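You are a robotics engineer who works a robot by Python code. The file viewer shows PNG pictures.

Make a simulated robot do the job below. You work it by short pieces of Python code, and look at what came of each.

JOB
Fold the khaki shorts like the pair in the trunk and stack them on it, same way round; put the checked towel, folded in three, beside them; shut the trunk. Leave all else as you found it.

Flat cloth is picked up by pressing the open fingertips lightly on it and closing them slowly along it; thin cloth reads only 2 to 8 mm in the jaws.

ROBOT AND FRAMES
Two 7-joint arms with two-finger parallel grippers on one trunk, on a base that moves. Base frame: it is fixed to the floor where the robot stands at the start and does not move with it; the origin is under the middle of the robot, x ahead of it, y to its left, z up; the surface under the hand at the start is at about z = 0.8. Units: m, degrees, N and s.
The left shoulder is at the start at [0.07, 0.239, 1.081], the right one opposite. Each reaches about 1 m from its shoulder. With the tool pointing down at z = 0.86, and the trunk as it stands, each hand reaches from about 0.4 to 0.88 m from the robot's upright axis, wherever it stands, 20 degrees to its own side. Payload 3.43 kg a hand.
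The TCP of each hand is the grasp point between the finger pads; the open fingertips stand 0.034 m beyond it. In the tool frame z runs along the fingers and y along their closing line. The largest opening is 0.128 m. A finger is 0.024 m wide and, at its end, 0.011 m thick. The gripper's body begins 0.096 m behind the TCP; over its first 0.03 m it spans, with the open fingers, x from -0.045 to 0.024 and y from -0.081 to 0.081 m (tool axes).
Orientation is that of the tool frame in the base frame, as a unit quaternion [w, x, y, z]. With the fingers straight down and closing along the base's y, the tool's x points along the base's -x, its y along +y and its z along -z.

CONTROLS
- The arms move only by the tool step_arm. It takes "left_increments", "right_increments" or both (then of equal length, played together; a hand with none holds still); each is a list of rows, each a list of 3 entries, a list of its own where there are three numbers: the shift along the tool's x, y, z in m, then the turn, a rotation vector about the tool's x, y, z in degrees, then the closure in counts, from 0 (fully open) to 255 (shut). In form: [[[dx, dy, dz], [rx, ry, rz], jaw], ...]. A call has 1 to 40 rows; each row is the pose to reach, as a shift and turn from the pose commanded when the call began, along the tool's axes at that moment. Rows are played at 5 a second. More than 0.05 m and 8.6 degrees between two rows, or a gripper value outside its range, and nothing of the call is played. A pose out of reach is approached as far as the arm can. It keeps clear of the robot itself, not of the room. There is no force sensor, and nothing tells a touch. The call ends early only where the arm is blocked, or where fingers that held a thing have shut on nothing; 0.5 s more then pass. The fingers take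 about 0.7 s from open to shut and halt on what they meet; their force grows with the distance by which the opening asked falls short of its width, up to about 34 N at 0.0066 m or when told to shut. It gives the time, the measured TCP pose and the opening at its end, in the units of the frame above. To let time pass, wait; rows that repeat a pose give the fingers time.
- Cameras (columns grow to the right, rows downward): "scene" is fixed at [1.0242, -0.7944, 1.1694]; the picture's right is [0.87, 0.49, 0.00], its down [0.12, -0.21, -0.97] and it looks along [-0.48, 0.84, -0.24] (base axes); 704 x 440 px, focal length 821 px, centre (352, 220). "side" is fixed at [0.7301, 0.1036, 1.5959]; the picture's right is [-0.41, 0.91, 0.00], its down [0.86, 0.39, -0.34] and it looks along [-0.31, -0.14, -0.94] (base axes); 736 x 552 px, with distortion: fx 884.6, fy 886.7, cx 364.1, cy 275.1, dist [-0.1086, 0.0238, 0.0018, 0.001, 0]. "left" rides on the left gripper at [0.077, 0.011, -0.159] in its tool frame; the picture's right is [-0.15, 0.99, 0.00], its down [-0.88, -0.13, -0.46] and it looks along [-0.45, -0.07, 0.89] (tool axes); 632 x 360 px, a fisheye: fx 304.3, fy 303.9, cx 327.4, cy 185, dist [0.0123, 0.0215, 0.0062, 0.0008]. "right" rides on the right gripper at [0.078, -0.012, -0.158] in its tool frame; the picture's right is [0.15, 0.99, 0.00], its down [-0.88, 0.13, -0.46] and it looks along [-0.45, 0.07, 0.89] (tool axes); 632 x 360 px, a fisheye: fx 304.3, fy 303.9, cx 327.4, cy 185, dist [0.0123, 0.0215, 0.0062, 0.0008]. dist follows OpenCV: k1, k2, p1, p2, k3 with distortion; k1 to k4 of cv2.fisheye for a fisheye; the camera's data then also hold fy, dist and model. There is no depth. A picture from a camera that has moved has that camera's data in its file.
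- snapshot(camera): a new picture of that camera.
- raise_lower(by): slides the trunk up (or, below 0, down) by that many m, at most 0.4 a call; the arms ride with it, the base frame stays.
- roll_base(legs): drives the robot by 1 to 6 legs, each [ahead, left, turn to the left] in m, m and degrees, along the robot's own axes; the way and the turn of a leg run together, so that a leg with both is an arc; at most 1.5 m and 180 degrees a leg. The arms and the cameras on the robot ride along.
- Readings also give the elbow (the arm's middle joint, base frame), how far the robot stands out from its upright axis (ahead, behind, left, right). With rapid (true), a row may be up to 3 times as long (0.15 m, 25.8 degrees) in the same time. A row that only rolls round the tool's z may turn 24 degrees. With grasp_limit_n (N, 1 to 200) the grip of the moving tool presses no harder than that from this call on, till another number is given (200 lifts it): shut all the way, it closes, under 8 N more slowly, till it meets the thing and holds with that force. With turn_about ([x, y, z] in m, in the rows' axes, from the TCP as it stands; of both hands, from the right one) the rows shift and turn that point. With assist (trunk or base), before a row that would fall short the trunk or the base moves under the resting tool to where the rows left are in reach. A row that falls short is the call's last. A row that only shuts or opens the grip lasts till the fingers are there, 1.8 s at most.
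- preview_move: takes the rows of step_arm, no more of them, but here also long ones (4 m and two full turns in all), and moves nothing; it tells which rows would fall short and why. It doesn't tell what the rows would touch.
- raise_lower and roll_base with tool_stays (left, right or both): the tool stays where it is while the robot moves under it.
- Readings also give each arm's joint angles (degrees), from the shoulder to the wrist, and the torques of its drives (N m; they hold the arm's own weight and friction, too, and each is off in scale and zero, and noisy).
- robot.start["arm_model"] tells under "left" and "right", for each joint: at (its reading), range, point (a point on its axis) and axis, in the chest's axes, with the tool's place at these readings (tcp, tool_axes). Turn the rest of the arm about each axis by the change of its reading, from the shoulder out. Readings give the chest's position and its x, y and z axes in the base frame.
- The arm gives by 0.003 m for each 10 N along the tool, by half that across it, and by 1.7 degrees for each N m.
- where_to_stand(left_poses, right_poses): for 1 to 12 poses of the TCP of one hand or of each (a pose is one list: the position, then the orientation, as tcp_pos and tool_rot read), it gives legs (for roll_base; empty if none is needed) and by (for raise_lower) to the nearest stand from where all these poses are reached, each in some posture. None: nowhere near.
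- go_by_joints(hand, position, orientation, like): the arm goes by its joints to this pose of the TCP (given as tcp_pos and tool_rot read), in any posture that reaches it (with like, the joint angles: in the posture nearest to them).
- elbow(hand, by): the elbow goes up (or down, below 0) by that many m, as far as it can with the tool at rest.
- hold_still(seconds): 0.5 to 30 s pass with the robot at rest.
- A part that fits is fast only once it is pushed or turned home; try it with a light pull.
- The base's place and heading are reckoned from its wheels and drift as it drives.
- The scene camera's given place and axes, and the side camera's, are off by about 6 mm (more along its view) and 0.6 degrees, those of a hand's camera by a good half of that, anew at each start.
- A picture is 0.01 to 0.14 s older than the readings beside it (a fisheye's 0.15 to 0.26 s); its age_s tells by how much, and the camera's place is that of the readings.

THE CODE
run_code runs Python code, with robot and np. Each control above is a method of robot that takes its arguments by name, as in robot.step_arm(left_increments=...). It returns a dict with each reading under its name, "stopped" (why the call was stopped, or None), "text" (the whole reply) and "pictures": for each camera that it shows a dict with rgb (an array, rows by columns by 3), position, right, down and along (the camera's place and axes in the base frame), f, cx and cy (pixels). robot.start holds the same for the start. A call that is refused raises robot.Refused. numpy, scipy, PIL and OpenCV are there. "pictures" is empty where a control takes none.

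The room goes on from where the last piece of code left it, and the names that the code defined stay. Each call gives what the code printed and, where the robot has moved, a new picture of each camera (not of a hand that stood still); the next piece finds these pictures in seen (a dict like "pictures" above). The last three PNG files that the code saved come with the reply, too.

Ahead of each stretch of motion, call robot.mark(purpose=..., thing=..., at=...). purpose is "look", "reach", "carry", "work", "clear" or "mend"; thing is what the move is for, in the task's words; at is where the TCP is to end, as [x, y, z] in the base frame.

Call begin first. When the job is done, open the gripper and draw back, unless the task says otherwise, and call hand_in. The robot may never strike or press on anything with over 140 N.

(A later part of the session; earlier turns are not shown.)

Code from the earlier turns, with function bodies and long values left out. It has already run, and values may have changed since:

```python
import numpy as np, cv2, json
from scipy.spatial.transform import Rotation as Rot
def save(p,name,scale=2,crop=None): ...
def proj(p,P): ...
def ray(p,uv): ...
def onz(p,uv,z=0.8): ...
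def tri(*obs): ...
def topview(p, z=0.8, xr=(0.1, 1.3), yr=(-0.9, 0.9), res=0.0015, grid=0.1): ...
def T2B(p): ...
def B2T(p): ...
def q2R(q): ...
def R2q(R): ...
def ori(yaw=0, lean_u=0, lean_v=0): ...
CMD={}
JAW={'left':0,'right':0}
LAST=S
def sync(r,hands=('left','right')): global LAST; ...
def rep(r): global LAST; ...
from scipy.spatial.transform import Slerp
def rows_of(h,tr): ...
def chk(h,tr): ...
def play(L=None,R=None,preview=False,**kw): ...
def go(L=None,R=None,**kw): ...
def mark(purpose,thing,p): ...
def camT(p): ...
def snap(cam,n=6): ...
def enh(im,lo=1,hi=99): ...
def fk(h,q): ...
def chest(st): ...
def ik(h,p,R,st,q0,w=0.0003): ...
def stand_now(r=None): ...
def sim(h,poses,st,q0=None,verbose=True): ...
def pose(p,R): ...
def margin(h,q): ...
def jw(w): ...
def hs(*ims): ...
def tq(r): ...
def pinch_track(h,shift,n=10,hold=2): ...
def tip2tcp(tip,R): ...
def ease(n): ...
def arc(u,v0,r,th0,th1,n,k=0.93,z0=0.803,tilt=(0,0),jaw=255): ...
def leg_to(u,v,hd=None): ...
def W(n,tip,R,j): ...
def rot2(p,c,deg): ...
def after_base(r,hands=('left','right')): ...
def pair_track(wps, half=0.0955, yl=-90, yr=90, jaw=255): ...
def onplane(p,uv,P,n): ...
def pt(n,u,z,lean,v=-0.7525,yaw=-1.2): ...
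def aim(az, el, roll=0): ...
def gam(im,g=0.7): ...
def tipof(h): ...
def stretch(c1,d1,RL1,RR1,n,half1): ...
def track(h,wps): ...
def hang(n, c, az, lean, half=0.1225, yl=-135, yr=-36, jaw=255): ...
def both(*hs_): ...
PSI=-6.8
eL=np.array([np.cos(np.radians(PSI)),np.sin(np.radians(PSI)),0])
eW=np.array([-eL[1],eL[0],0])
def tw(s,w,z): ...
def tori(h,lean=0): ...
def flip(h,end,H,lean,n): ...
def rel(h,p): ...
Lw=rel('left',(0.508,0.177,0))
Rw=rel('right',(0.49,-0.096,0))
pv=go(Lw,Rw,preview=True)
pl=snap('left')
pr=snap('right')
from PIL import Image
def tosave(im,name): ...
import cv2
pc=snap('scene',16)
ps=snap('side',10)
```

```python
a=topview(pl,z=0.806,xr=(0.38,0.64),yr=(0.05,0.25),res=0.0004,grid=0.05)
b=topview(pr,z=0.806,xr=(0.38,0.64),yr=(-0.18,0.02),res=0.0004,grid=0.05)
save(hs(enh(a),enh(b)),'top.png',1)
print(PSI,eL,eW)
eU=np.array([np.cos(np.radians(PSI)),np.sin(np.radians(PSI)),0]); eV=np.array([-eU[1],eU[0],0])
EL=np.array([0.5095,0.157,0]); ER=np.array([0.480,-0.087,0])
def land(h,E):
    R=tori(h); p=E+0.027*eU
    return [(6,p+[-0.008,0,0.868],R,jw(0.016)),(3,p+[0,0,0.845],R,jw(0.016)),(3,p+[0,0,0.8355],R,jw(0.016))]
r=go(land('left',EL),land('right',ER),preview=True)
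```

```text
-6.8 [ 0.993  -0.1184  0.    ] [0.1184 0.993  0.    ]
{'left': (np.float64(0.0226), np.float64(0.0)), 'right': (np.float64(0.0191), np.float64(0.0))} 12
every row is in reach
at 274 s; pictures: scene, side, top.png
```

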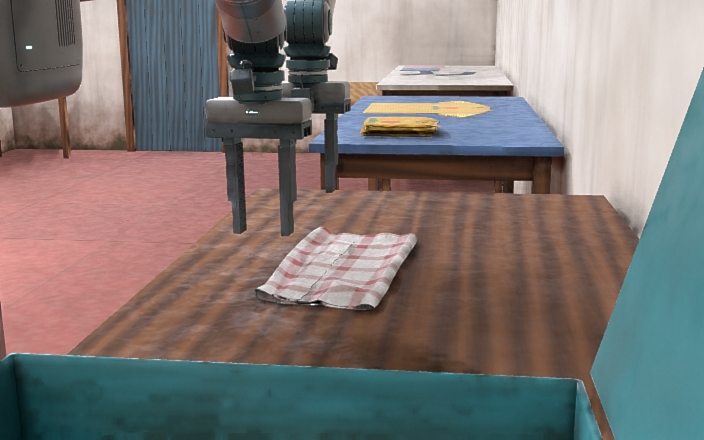

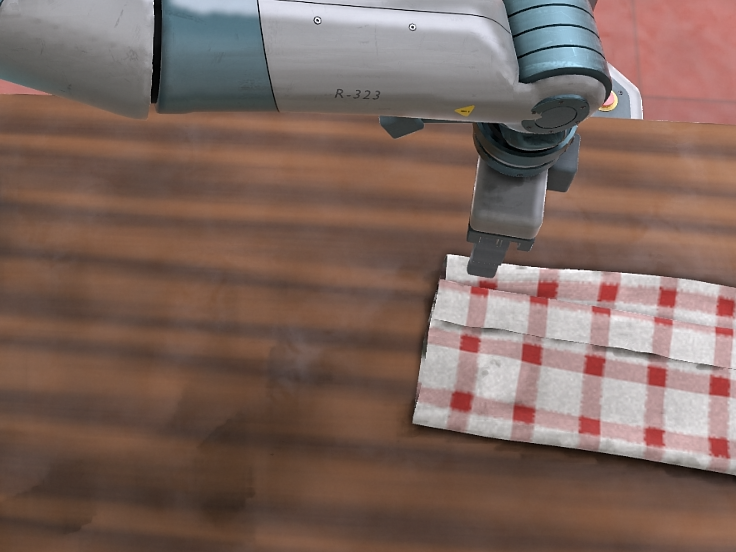

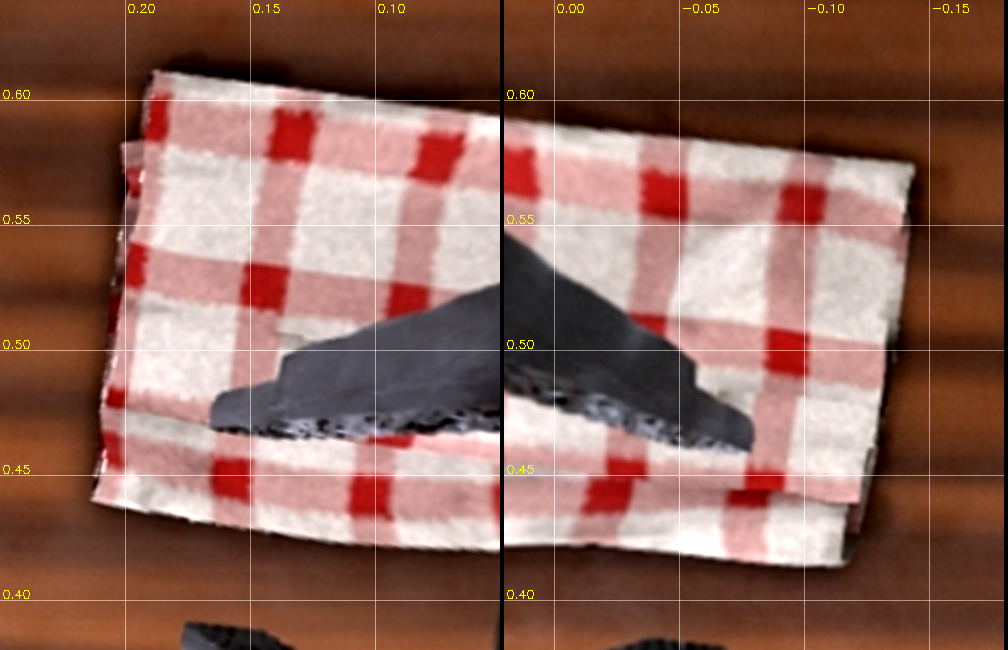

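```python
ER=np.array([0.483,-0.087,0]); EL=np.array([0.511,0.157,0])
mark('reach','checked towel',ER+0.027*eU+[0,0,0.8355])
r=go(land('left',EL),land('right',ER))
pc=snap('scene',8); pl=snap('left'); pr=snap('right')
save(pc,'scene.png',6,(235,200,435,330))
tosave(np.vstack([cv2.resize(pl['rgb'],None,fx=2,fy=2),cv2.resize(pr['rgb'],None,fx=2,fy=2)]),'hands.png')
```

```text
t 276.5 stopped None base [-0.0247, -0.011, 21.2] chest z 1.252
  left uvz [0.5387 0.1513 0.8373] err [ 0.0009 -0.0025  0.0018] 0.5 deg w 0.0156 q [90.6, 30.4, -119.7, 104.3, 82.0, -61.0, -20.6] elb [0.43 0.43 1.24]
  right uvz [ 0.5098 -0.0899  0.8365] err [-0.      0.0003  0.001 ] 0.3 deg w 0.016 q [85.3, 24.7, -112.4, 105.9, 78.1, -68.1, 1.1] elb [ 0.44 -0.39  1.21]
at 277 s; pictures: scene, right, left, side, scene.png, hands.png
```

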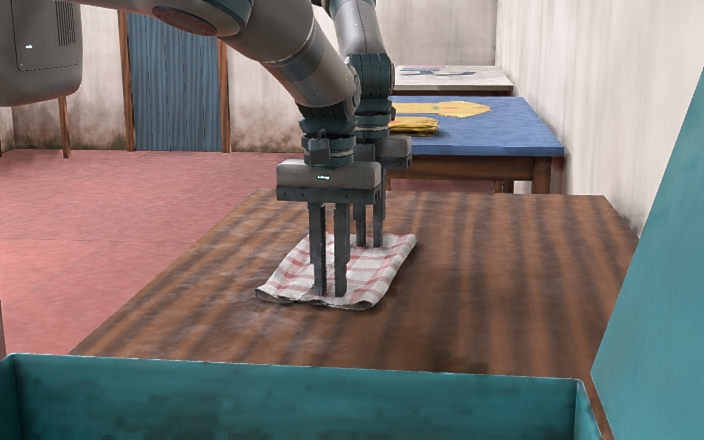

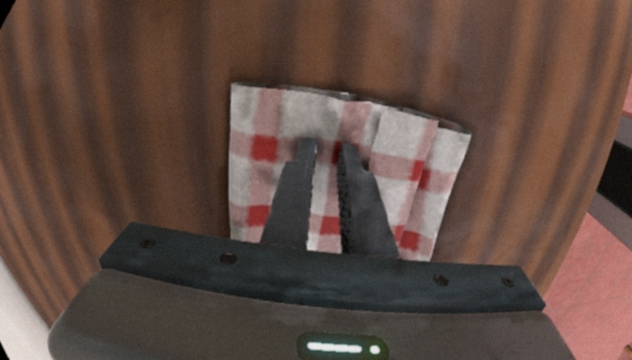

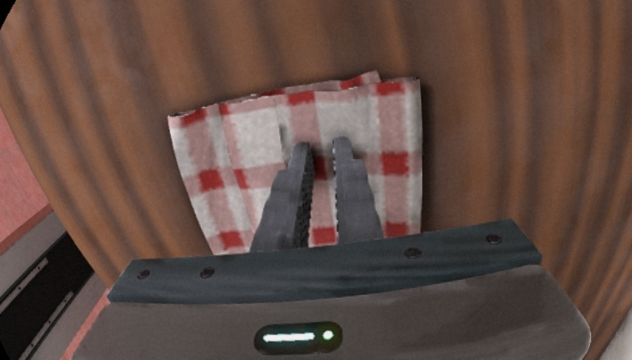

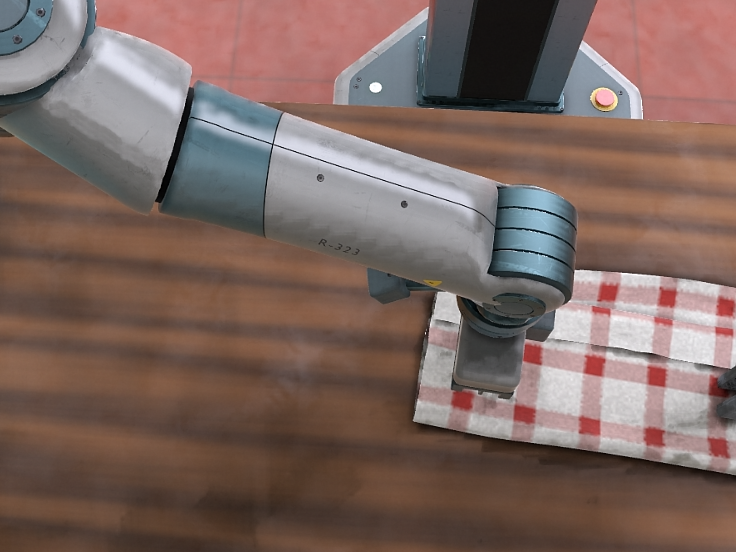

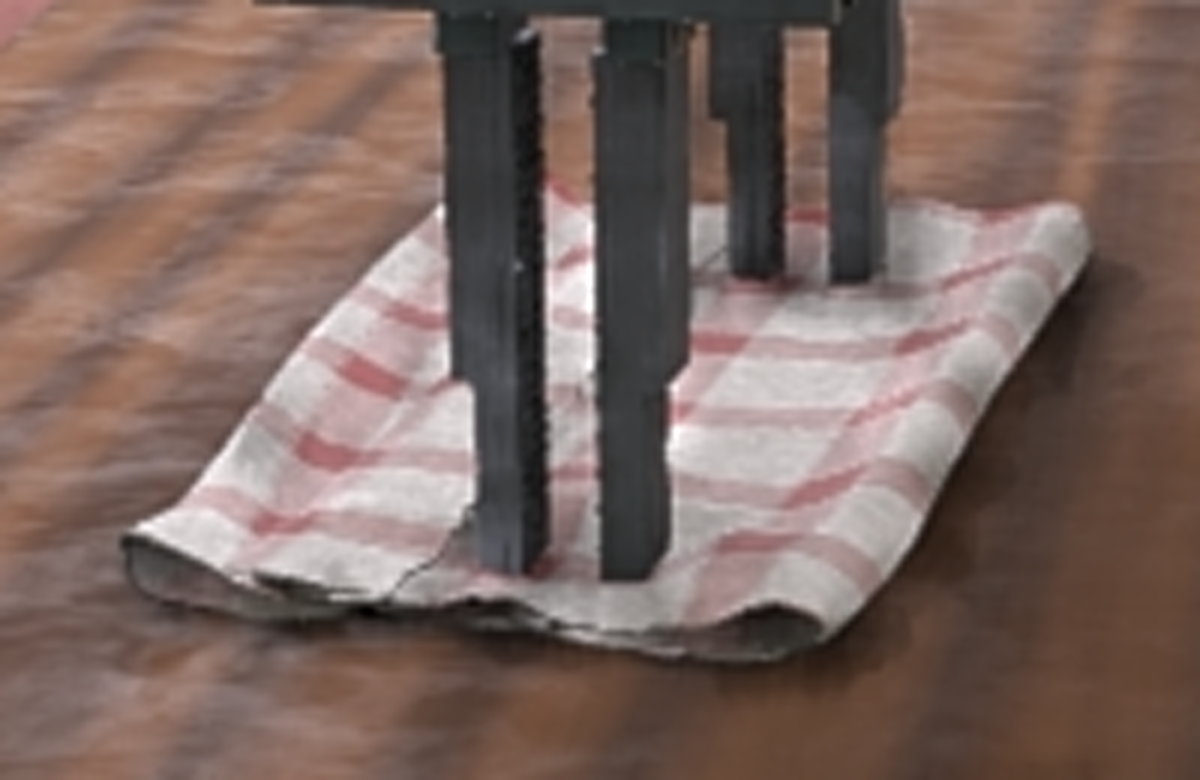

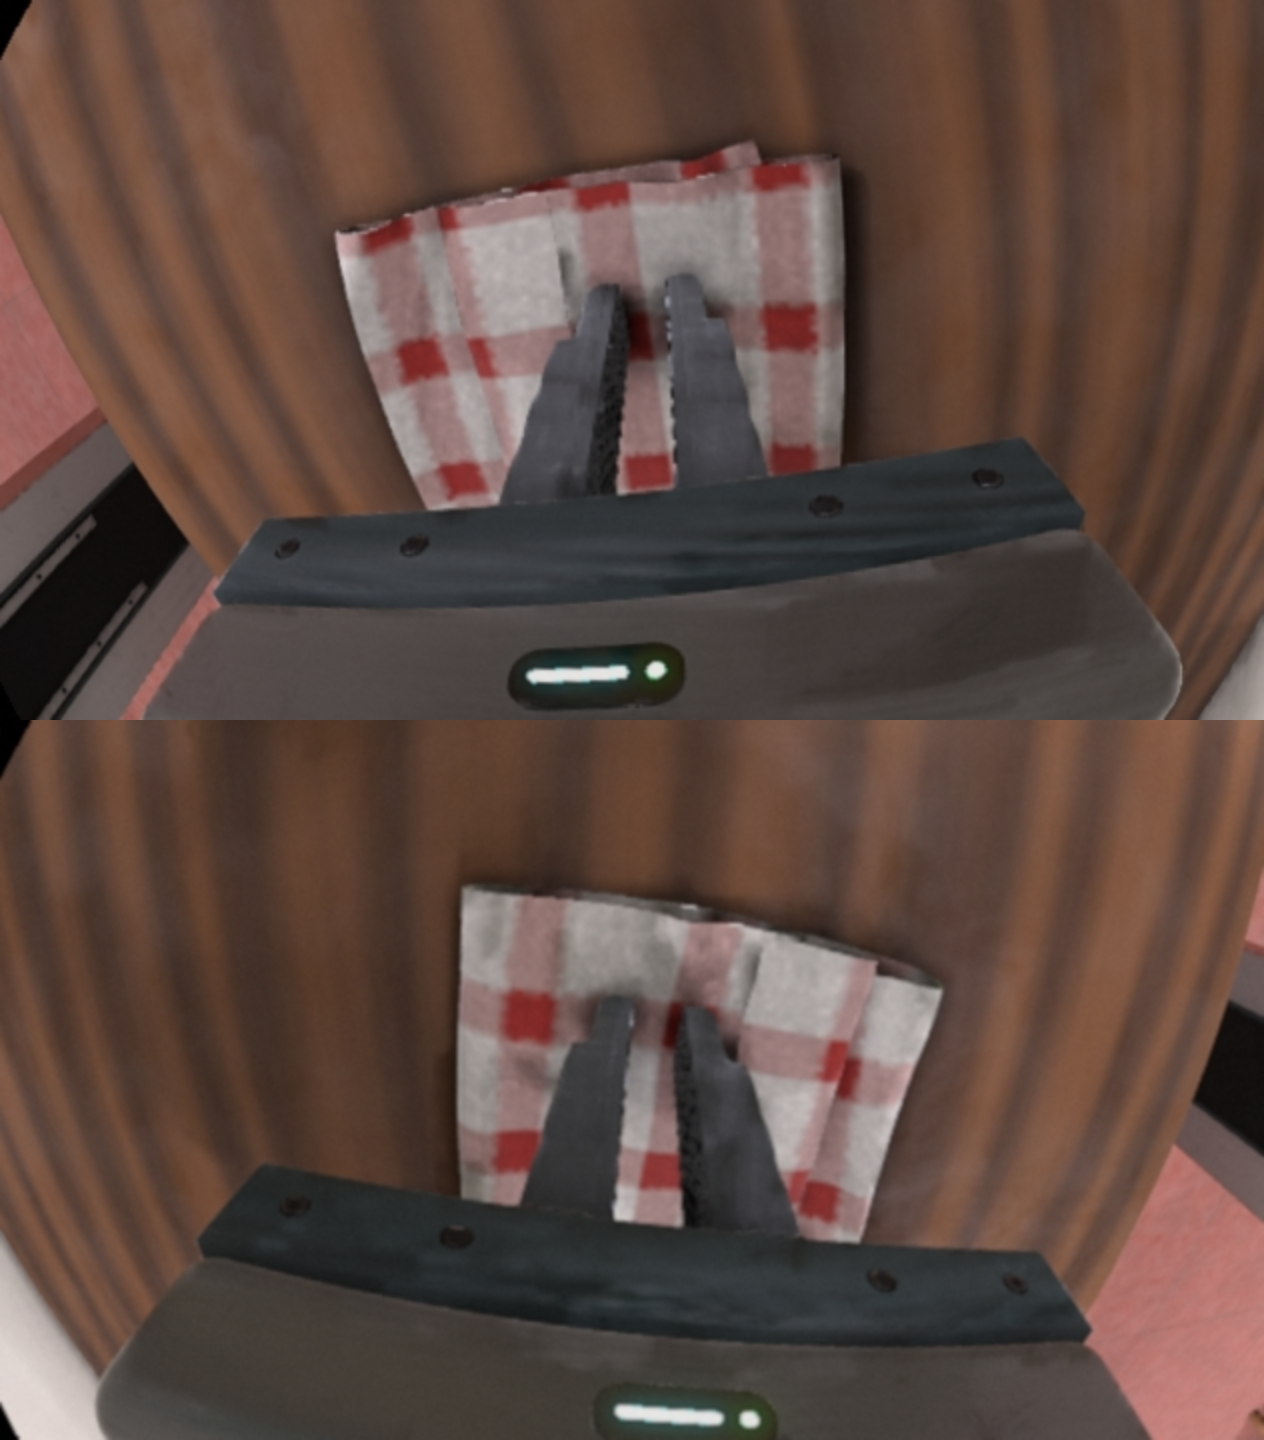

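```python
def spread(h,w1,n,d,dz=0):
    p0,R0=CMD[h]; j0=JAW[h]; j1=jw(w1); w0=0.128*(1-j0/255); out=[]
    for i in range(1,n+1):
        out.append((p0+np.array(d)*(w1-w0)/2*min(1,(i+0.5)/n)+np.array([0,0,dz*i/n]),R0,j0+(j1-j0)*i/n))
    return out
mark('work','checked towel',CMD['right'][0]-0.029*eU)
r=play(spread('left',0.074,10,-eU),spread('right',0.074,10,-eU))
def look3(crop=(235,200,435,330)):
    global pc,pl,pr
    pc=snap('scene',8); pl=snap('left'); pr=snap('right')
    save(pc,'scene.png',6,crop)
    tosave(np.vstack([cv2.resize(pl['rgb'],None,fx=2,fy=2),cv2.resize(pr['rgb'],None,fx=2,fy=2)]),'hands.png')
look3()
```

```text
t 278.8 stopped None base [-0.0247, -0.011, 21.2] chest z 1.2527
  left uvz [0.5109 0.1545 0.8373] err [ 0.0019 -0.0027  0.0018] 0.7 deg w 0.0737 q [90.6, 32.0, -120.3, 109.6, 78.7, -61.4, -15.9] elb [0.42 0.44 1.24]
  right uvz [ 0.4821 -0.0864  0.8368] err [0.0011 0.0004 0.0013] 0.6 deg w 0.0725 q [85.4, 25.0, -113.4, 111.0, 75.3, -68.0, 6.6] elb [ 0.44 -0.4   1.21]
at 279 s; pictures: scene, right, left, side, scene.png, hands.png
```

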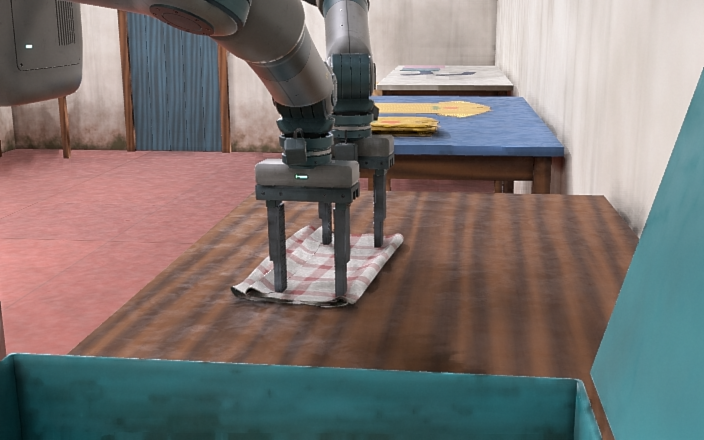

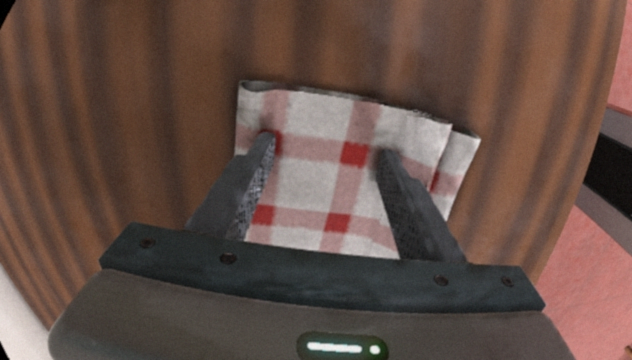

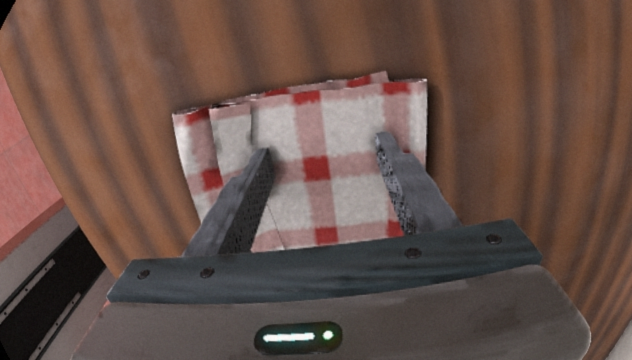

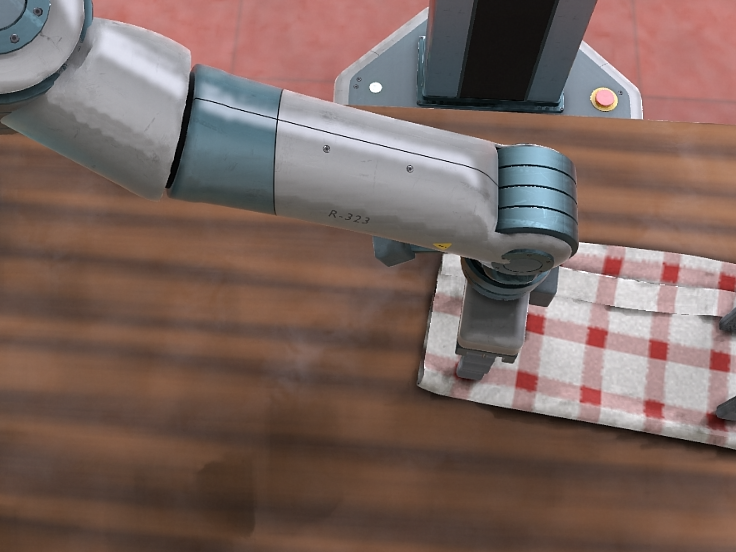

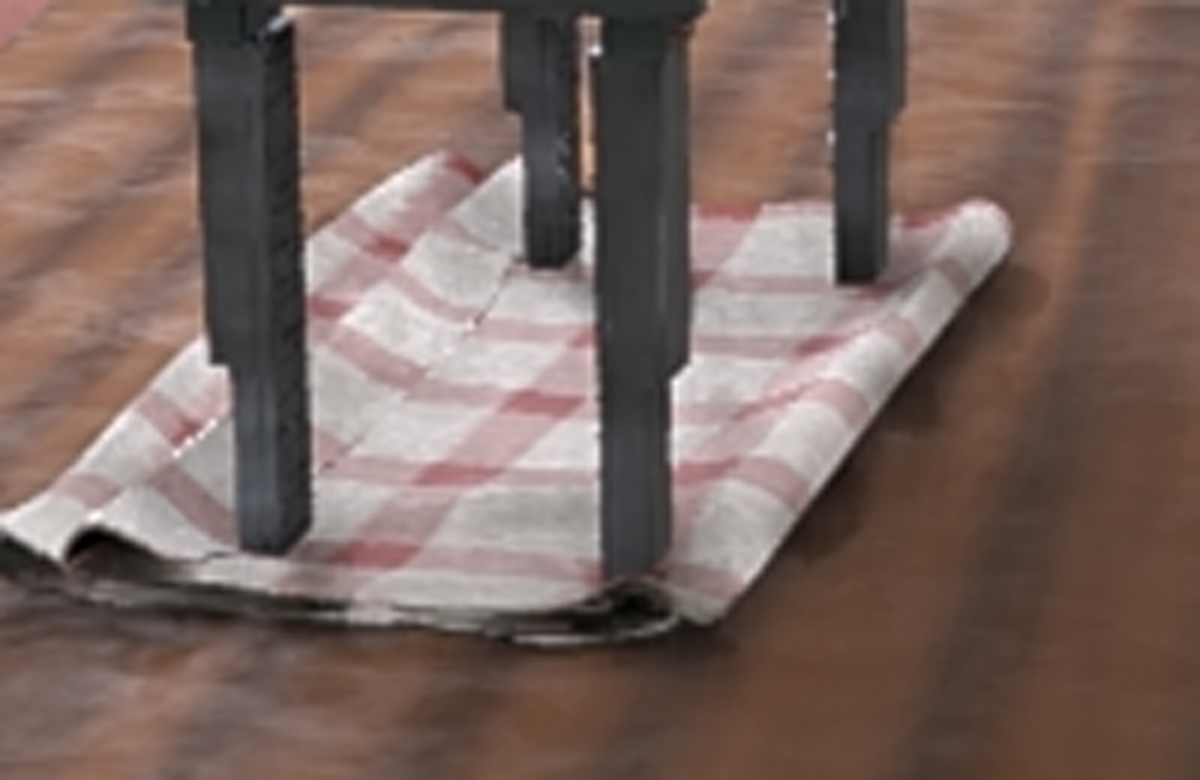

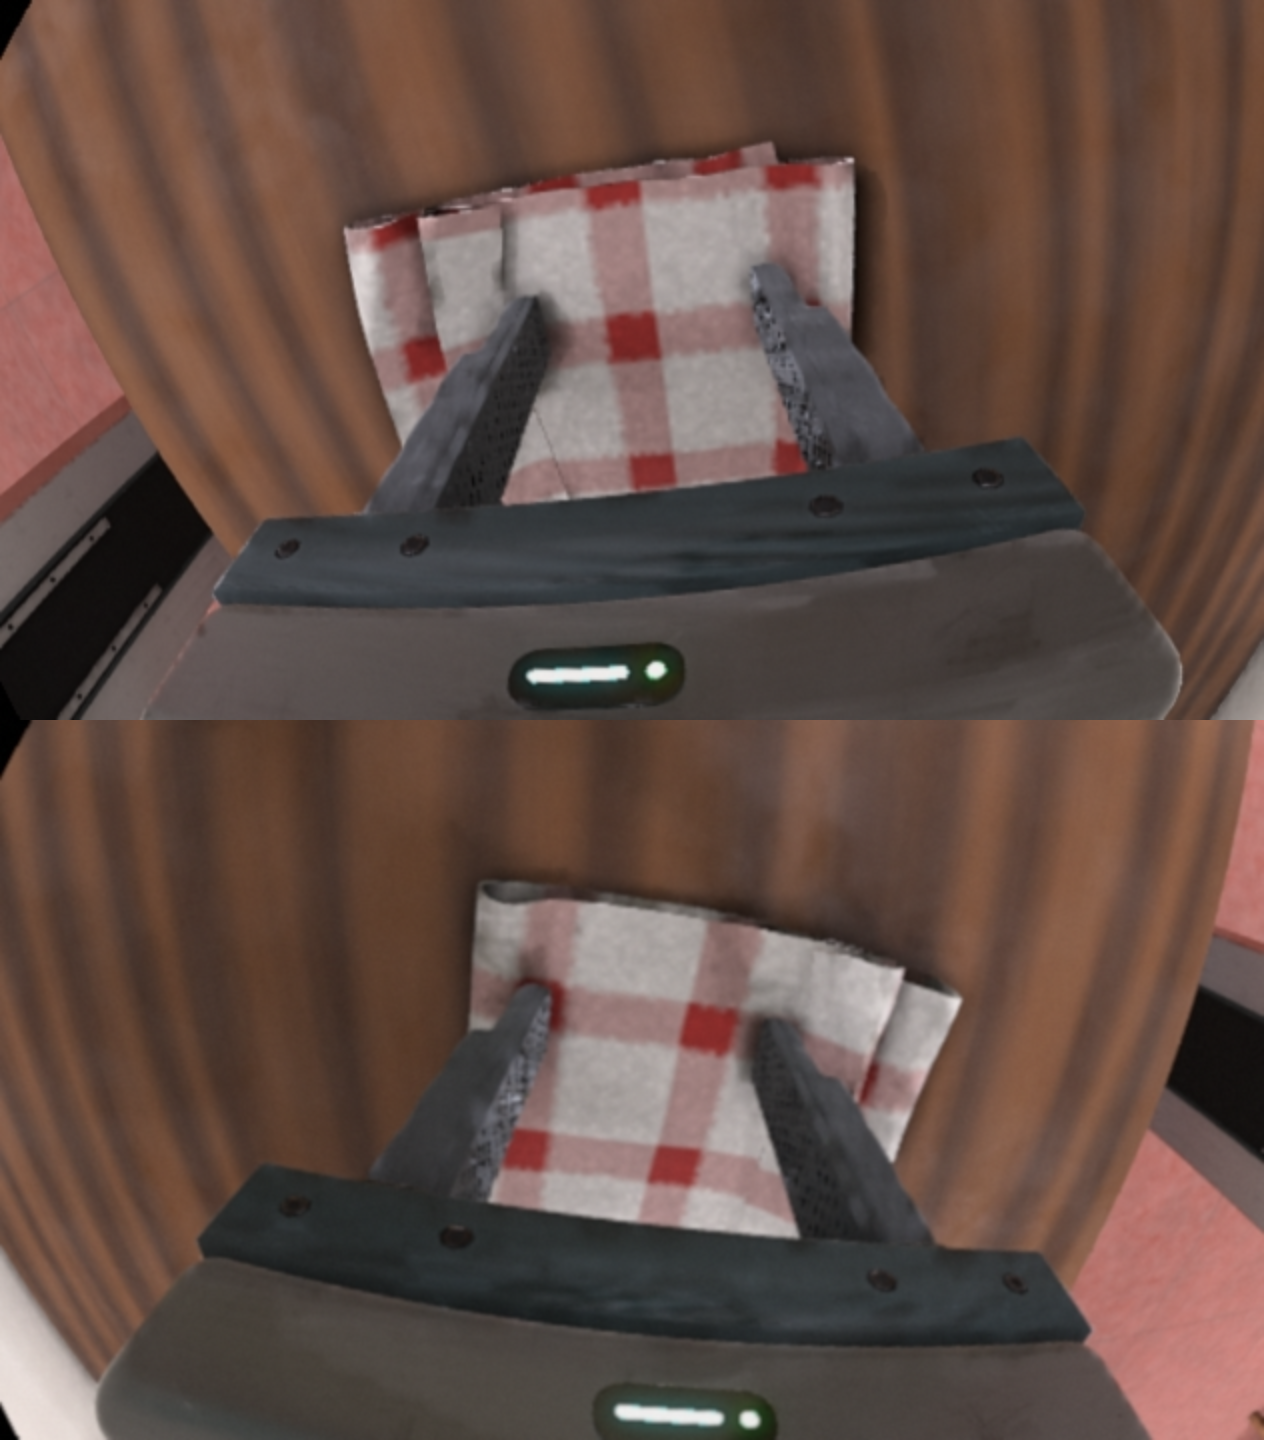

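```python
def meas(h):
    q=LAST[h+'_tool_rot']; R=Rot.from_quat([q[1],q[2],q[3],q[0]]).as_matrix()
    Z=Rot.from_euler('z',-21.7,degrees=True).as_matrix()
    return B2T(LAST[h+'_tcp_pos']),Z@R
def tips(h):
    p,R=meas(h); w=LAST[h+'_width']/2+0.0055
    a=[p+0.034*R[:,2]+s*w*R[:,1] for s in (1,-1)]
    a.sort(key=lambda x:x[0]); return a
for h in ('left','right'):
    p,R=meas(h); print(h,LAST[h+'_tool_rot'],'lean u',np.degrees(R[:,2]@eU).round(2),'lean v',np.degrees(R[:,2]@eV).round(2),[t.round(4) for t in tips(h)])
ps=snap('side')
a=topview(pl,z=0.806,xr=(0.36,0.62),yr=(0.05,0.25),res=0.0004,grid=0.05)
b=topview(pr,z=0.806,xr=(0.36,0.62),yr=(-0.18,0.02),res=0.0004,grid=0.05)
save(hs(enh(a),enh(b)),'top.png',1)
save(topview(ps,z=0.806,xr=(0.34,0.62),yr=(-0.18,0.2),res=0.0004,grid=0.05),'top2.png',1)
pc=snap('scene',16); save(pc,'scene.png',10,(225,260,375,320))
```

```text
left [0.005, 0.609, 0.793, 0.003] lean u 0.62 lean v -0.24 [array([0.4692, 0.1593, 0.8028]), array([0.5534, 0.1494, 0.8038])]
right [-0.005, 0.792, -0.61, 0.002] lean u 0.59 lean v 0.17 [array([ 0.441 , -0.0813,  0.8024]), array([ 0.5239, -0.0914,  0.8032])]
at 279 s; pictures: top.png, top2.png, scene.png
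```

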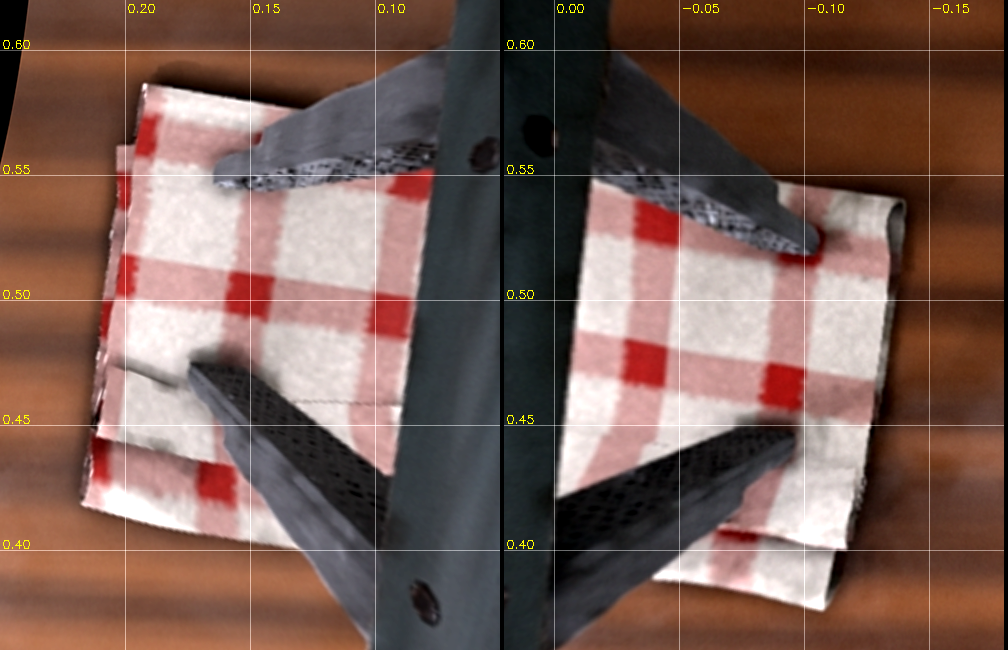

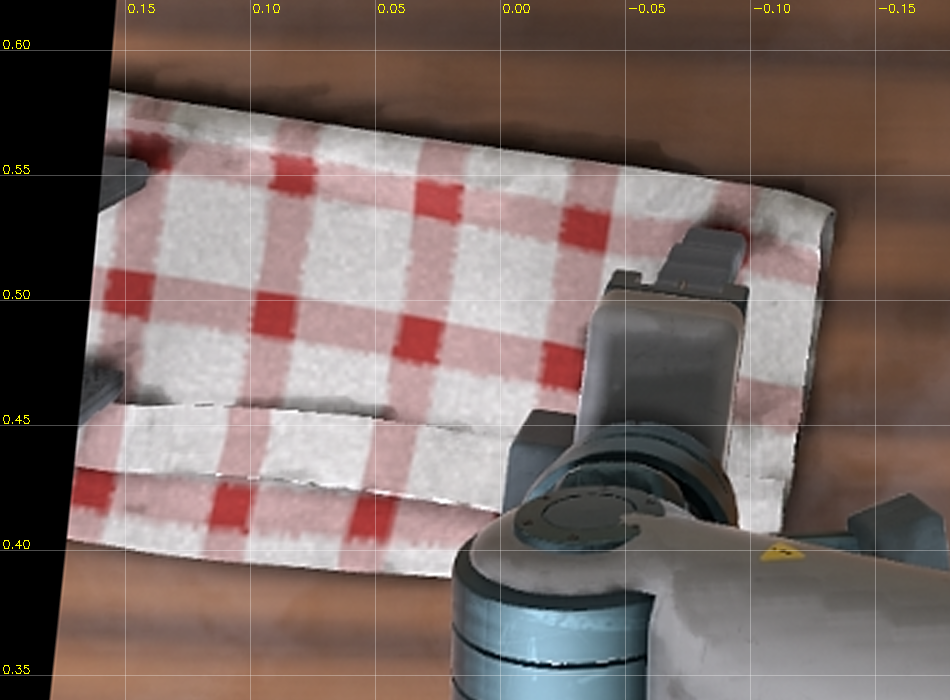

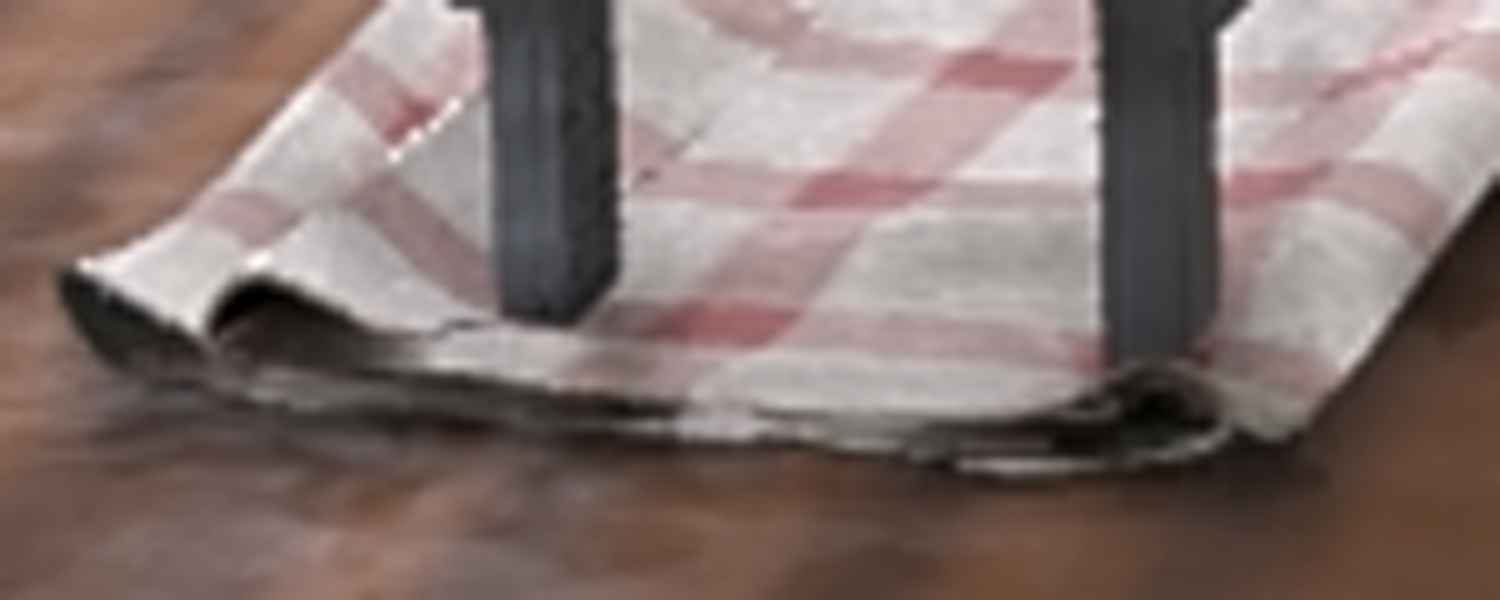

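```python
def spread2(h,w1,n,lean,far_move,dz=0,ramp=2):
    p0,R0=CMD[h]; j0=JAW[h]; j1=jw(w1); w0=0.128*(1-j0/255); out=[]
    R1=tori(h,lean); sl=Slerp([0,1],Rot.from_matrix([R0,R1])); t0=p0+0.034*R0[:,2]
    for i in range(1,n+ramp+1):
        s=max(0,i-ramp)/n; k=min(1,i/ramp); R=sl(k).as_matrix()
        t=t0-eU*(w1-w0)/2*s+eU*far_move*k+np.array([0,0,dz*k])
        out.append((t-0.034*R[:,2],R,j0+(j1-j0)*s))
    return out
def showtips():
    for h in ('left','right'):
        p,R=meas(h); print(h,'lean u',np.degrees(R[:,2]@eU).round(2),[t.round(4) for t in tips(h)])
mark('work','checked towel',CMD['right'][0]-0.025*eU)
r=play(spread2('left',0.094,4,-0.6,0.002,-0.0003),spread2('right',0.094,4,-0.6,0.002,-0.0006))
showtips(); look3((215,200,415,330))
```

```text
t 280.6 stopped None base [-0.0246, -0.011, 21.2] chest z 1.2526
  left uvz [0.5036 0.1555 0.8372] err [ 0.0022 -0.0026  0.002 ] 0.6 deg w 0.094 q [90.5, 32.3, -120.3, 110.5, 78.8, -61.7, -15.6] elb [0.42 0.44 1.24]
  right uvz [ 0.4753 -0.0853  0.8366] err [0.0018 0.0006 0.0017] 0.9 deg w 0.094 q [85.2, 24.8, -113.4, 111.7, 75.4, -68.4, 7.4] elb [ 0.44 -0.39  1.21]
left lean u -0.02 [array([0.4514, 0.1617, 0.8032]), array([0.5557, 0.1491, 0.8032])]
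right lean u 0.23 [array([ 0.4233, -0.079 ,  0.8024]), array([ 0.5275, -0.0917,  0.8028])]
at 281 s; pictures: scene, right, left, side, scene.png, hands.png
```

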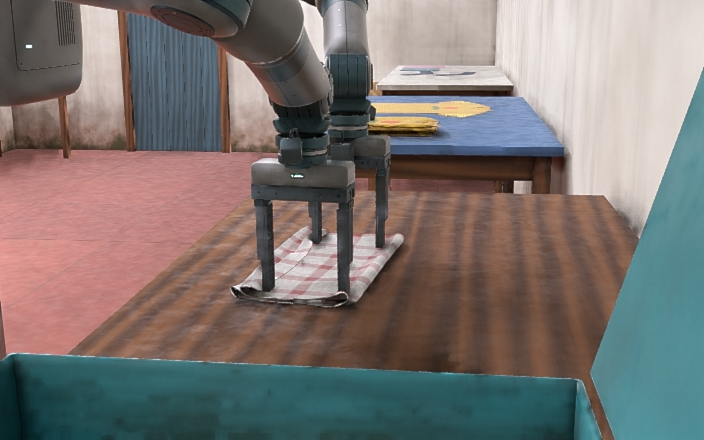

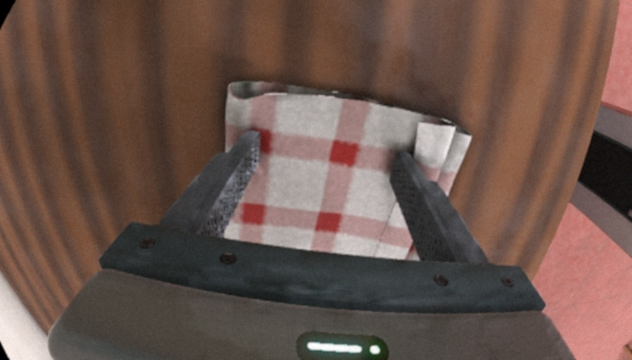

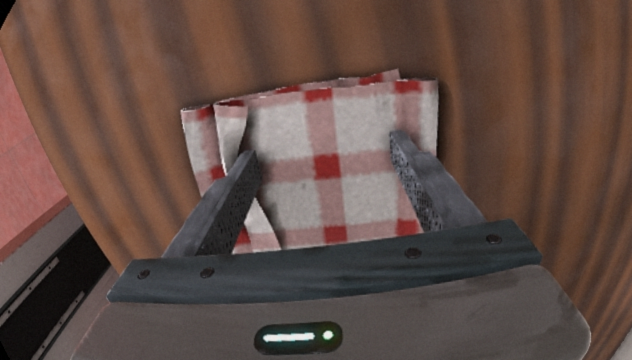

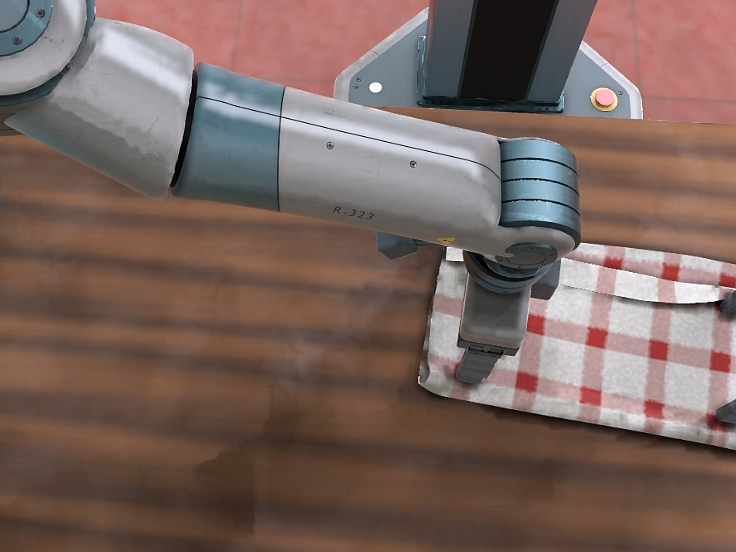

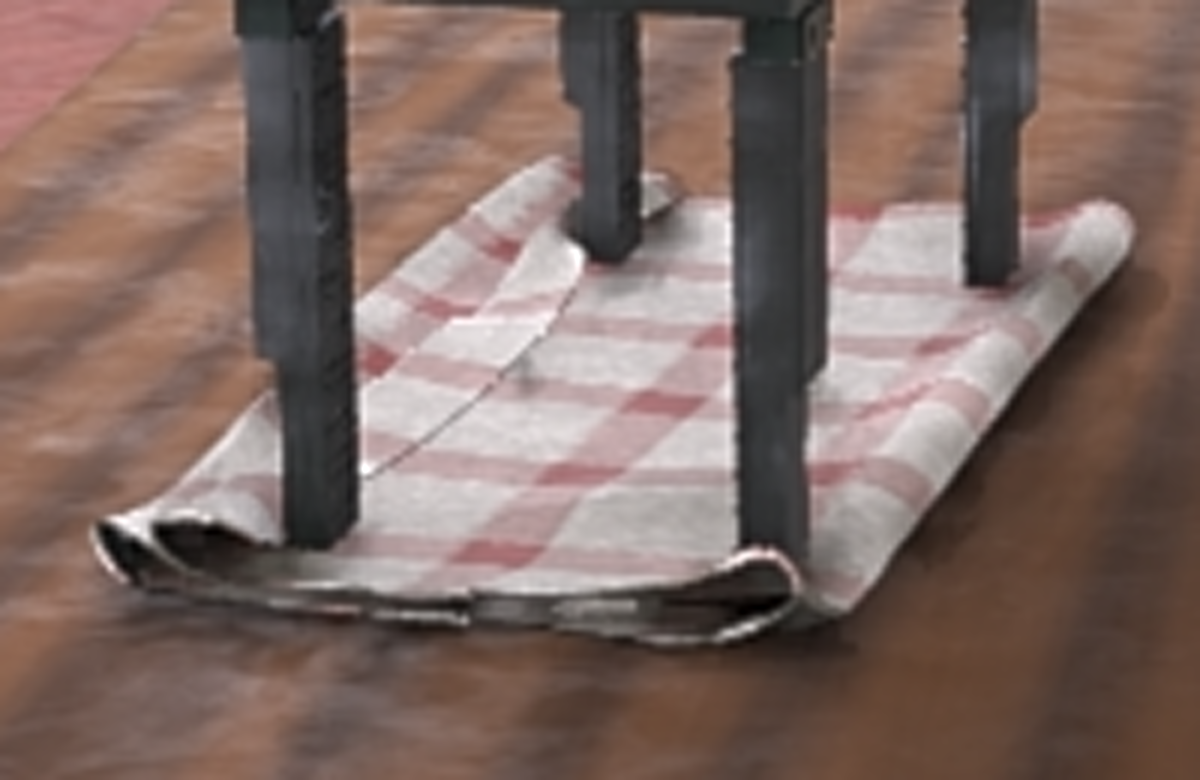

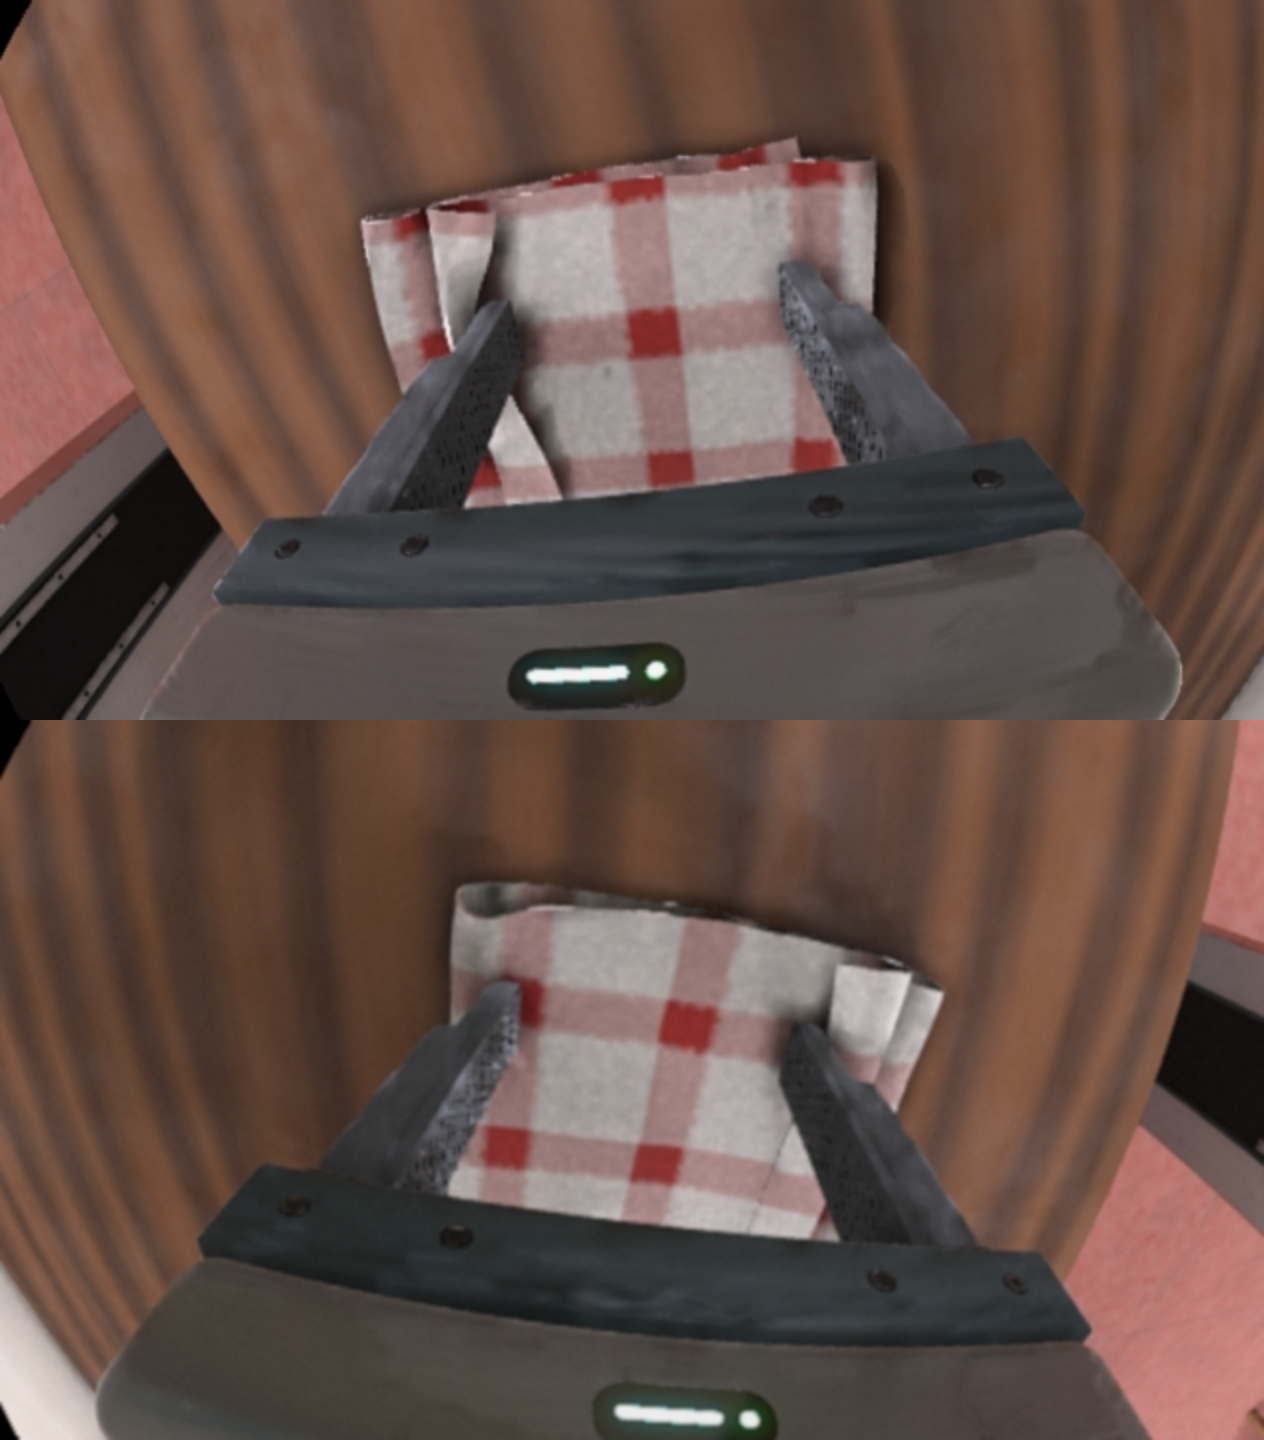

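```python
def spread3(h,w1,n,lean0,lean1):
    # far fingertip stays where it is commanded; near one sweeps and rises
    p0,R0=CMD[h]; j0=JAW[h]; j1=jw(w1); w0=0.128*(1-j0/255); out=[]
    sg=np.sign(R0[:,1]@eU); far=p0+0.034*R0[:,2]+sg*(w0/2+0.0055)*R0[:,1]
    for i in range(1,n+1):
        s=i/n; R=tori(h,lean0+(lean1-lean0)*s); w=w0+(w1-w0)*s
        out.append((far-sg*(w/2+0.0055)*R[:,1]-0.034*R[:,2],R,j0+(j1-j0)*s))
    return out
mark('work','checked towel',CMD['right'][0]-0.017*eU)
r=play(spread3('left',0.128,7,-1.0,-2.2),spread3('right',0.128,7,-1.2,-2.4))
showtips(); look3((215,200,415,330))
```

```text
t 282.4 stopped None base [-0.0247, -0.011, 21.2] chest z 1.2526
  left uvz [0.4868 0.1571 0.8388] err [ 0.0013 -0.0029  0.0015] 0.9 deg w 0.1279 q [90.5, 32.8, -120.4, 112.8, 78.9, -62.6, -14.1] elb [0.42 0.44 1.24]
  right uvz [ 0.4591 -0.0836  0.8383] err [0.0015 0.0004 0.0011] 1.3 deg w 0.1279 q [85.0, 24.9, -113.2, 113.6, 76.0, -69.0, 8.6] elb [ 0.44 -0.4   1.2 ]
left lean u -1.31 [array([0.4171, 0.1654, 0.8064]), array([0.555 , 0.1491, 0.8032])]
right lean u -1.17 [array([ 0.3895, -0.0751,  0.8057]), array([ 0.5274, -0.0921,  0.8029])]
at 282 s; pictures: scene, right, left, side, scene.png, hands.png
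```

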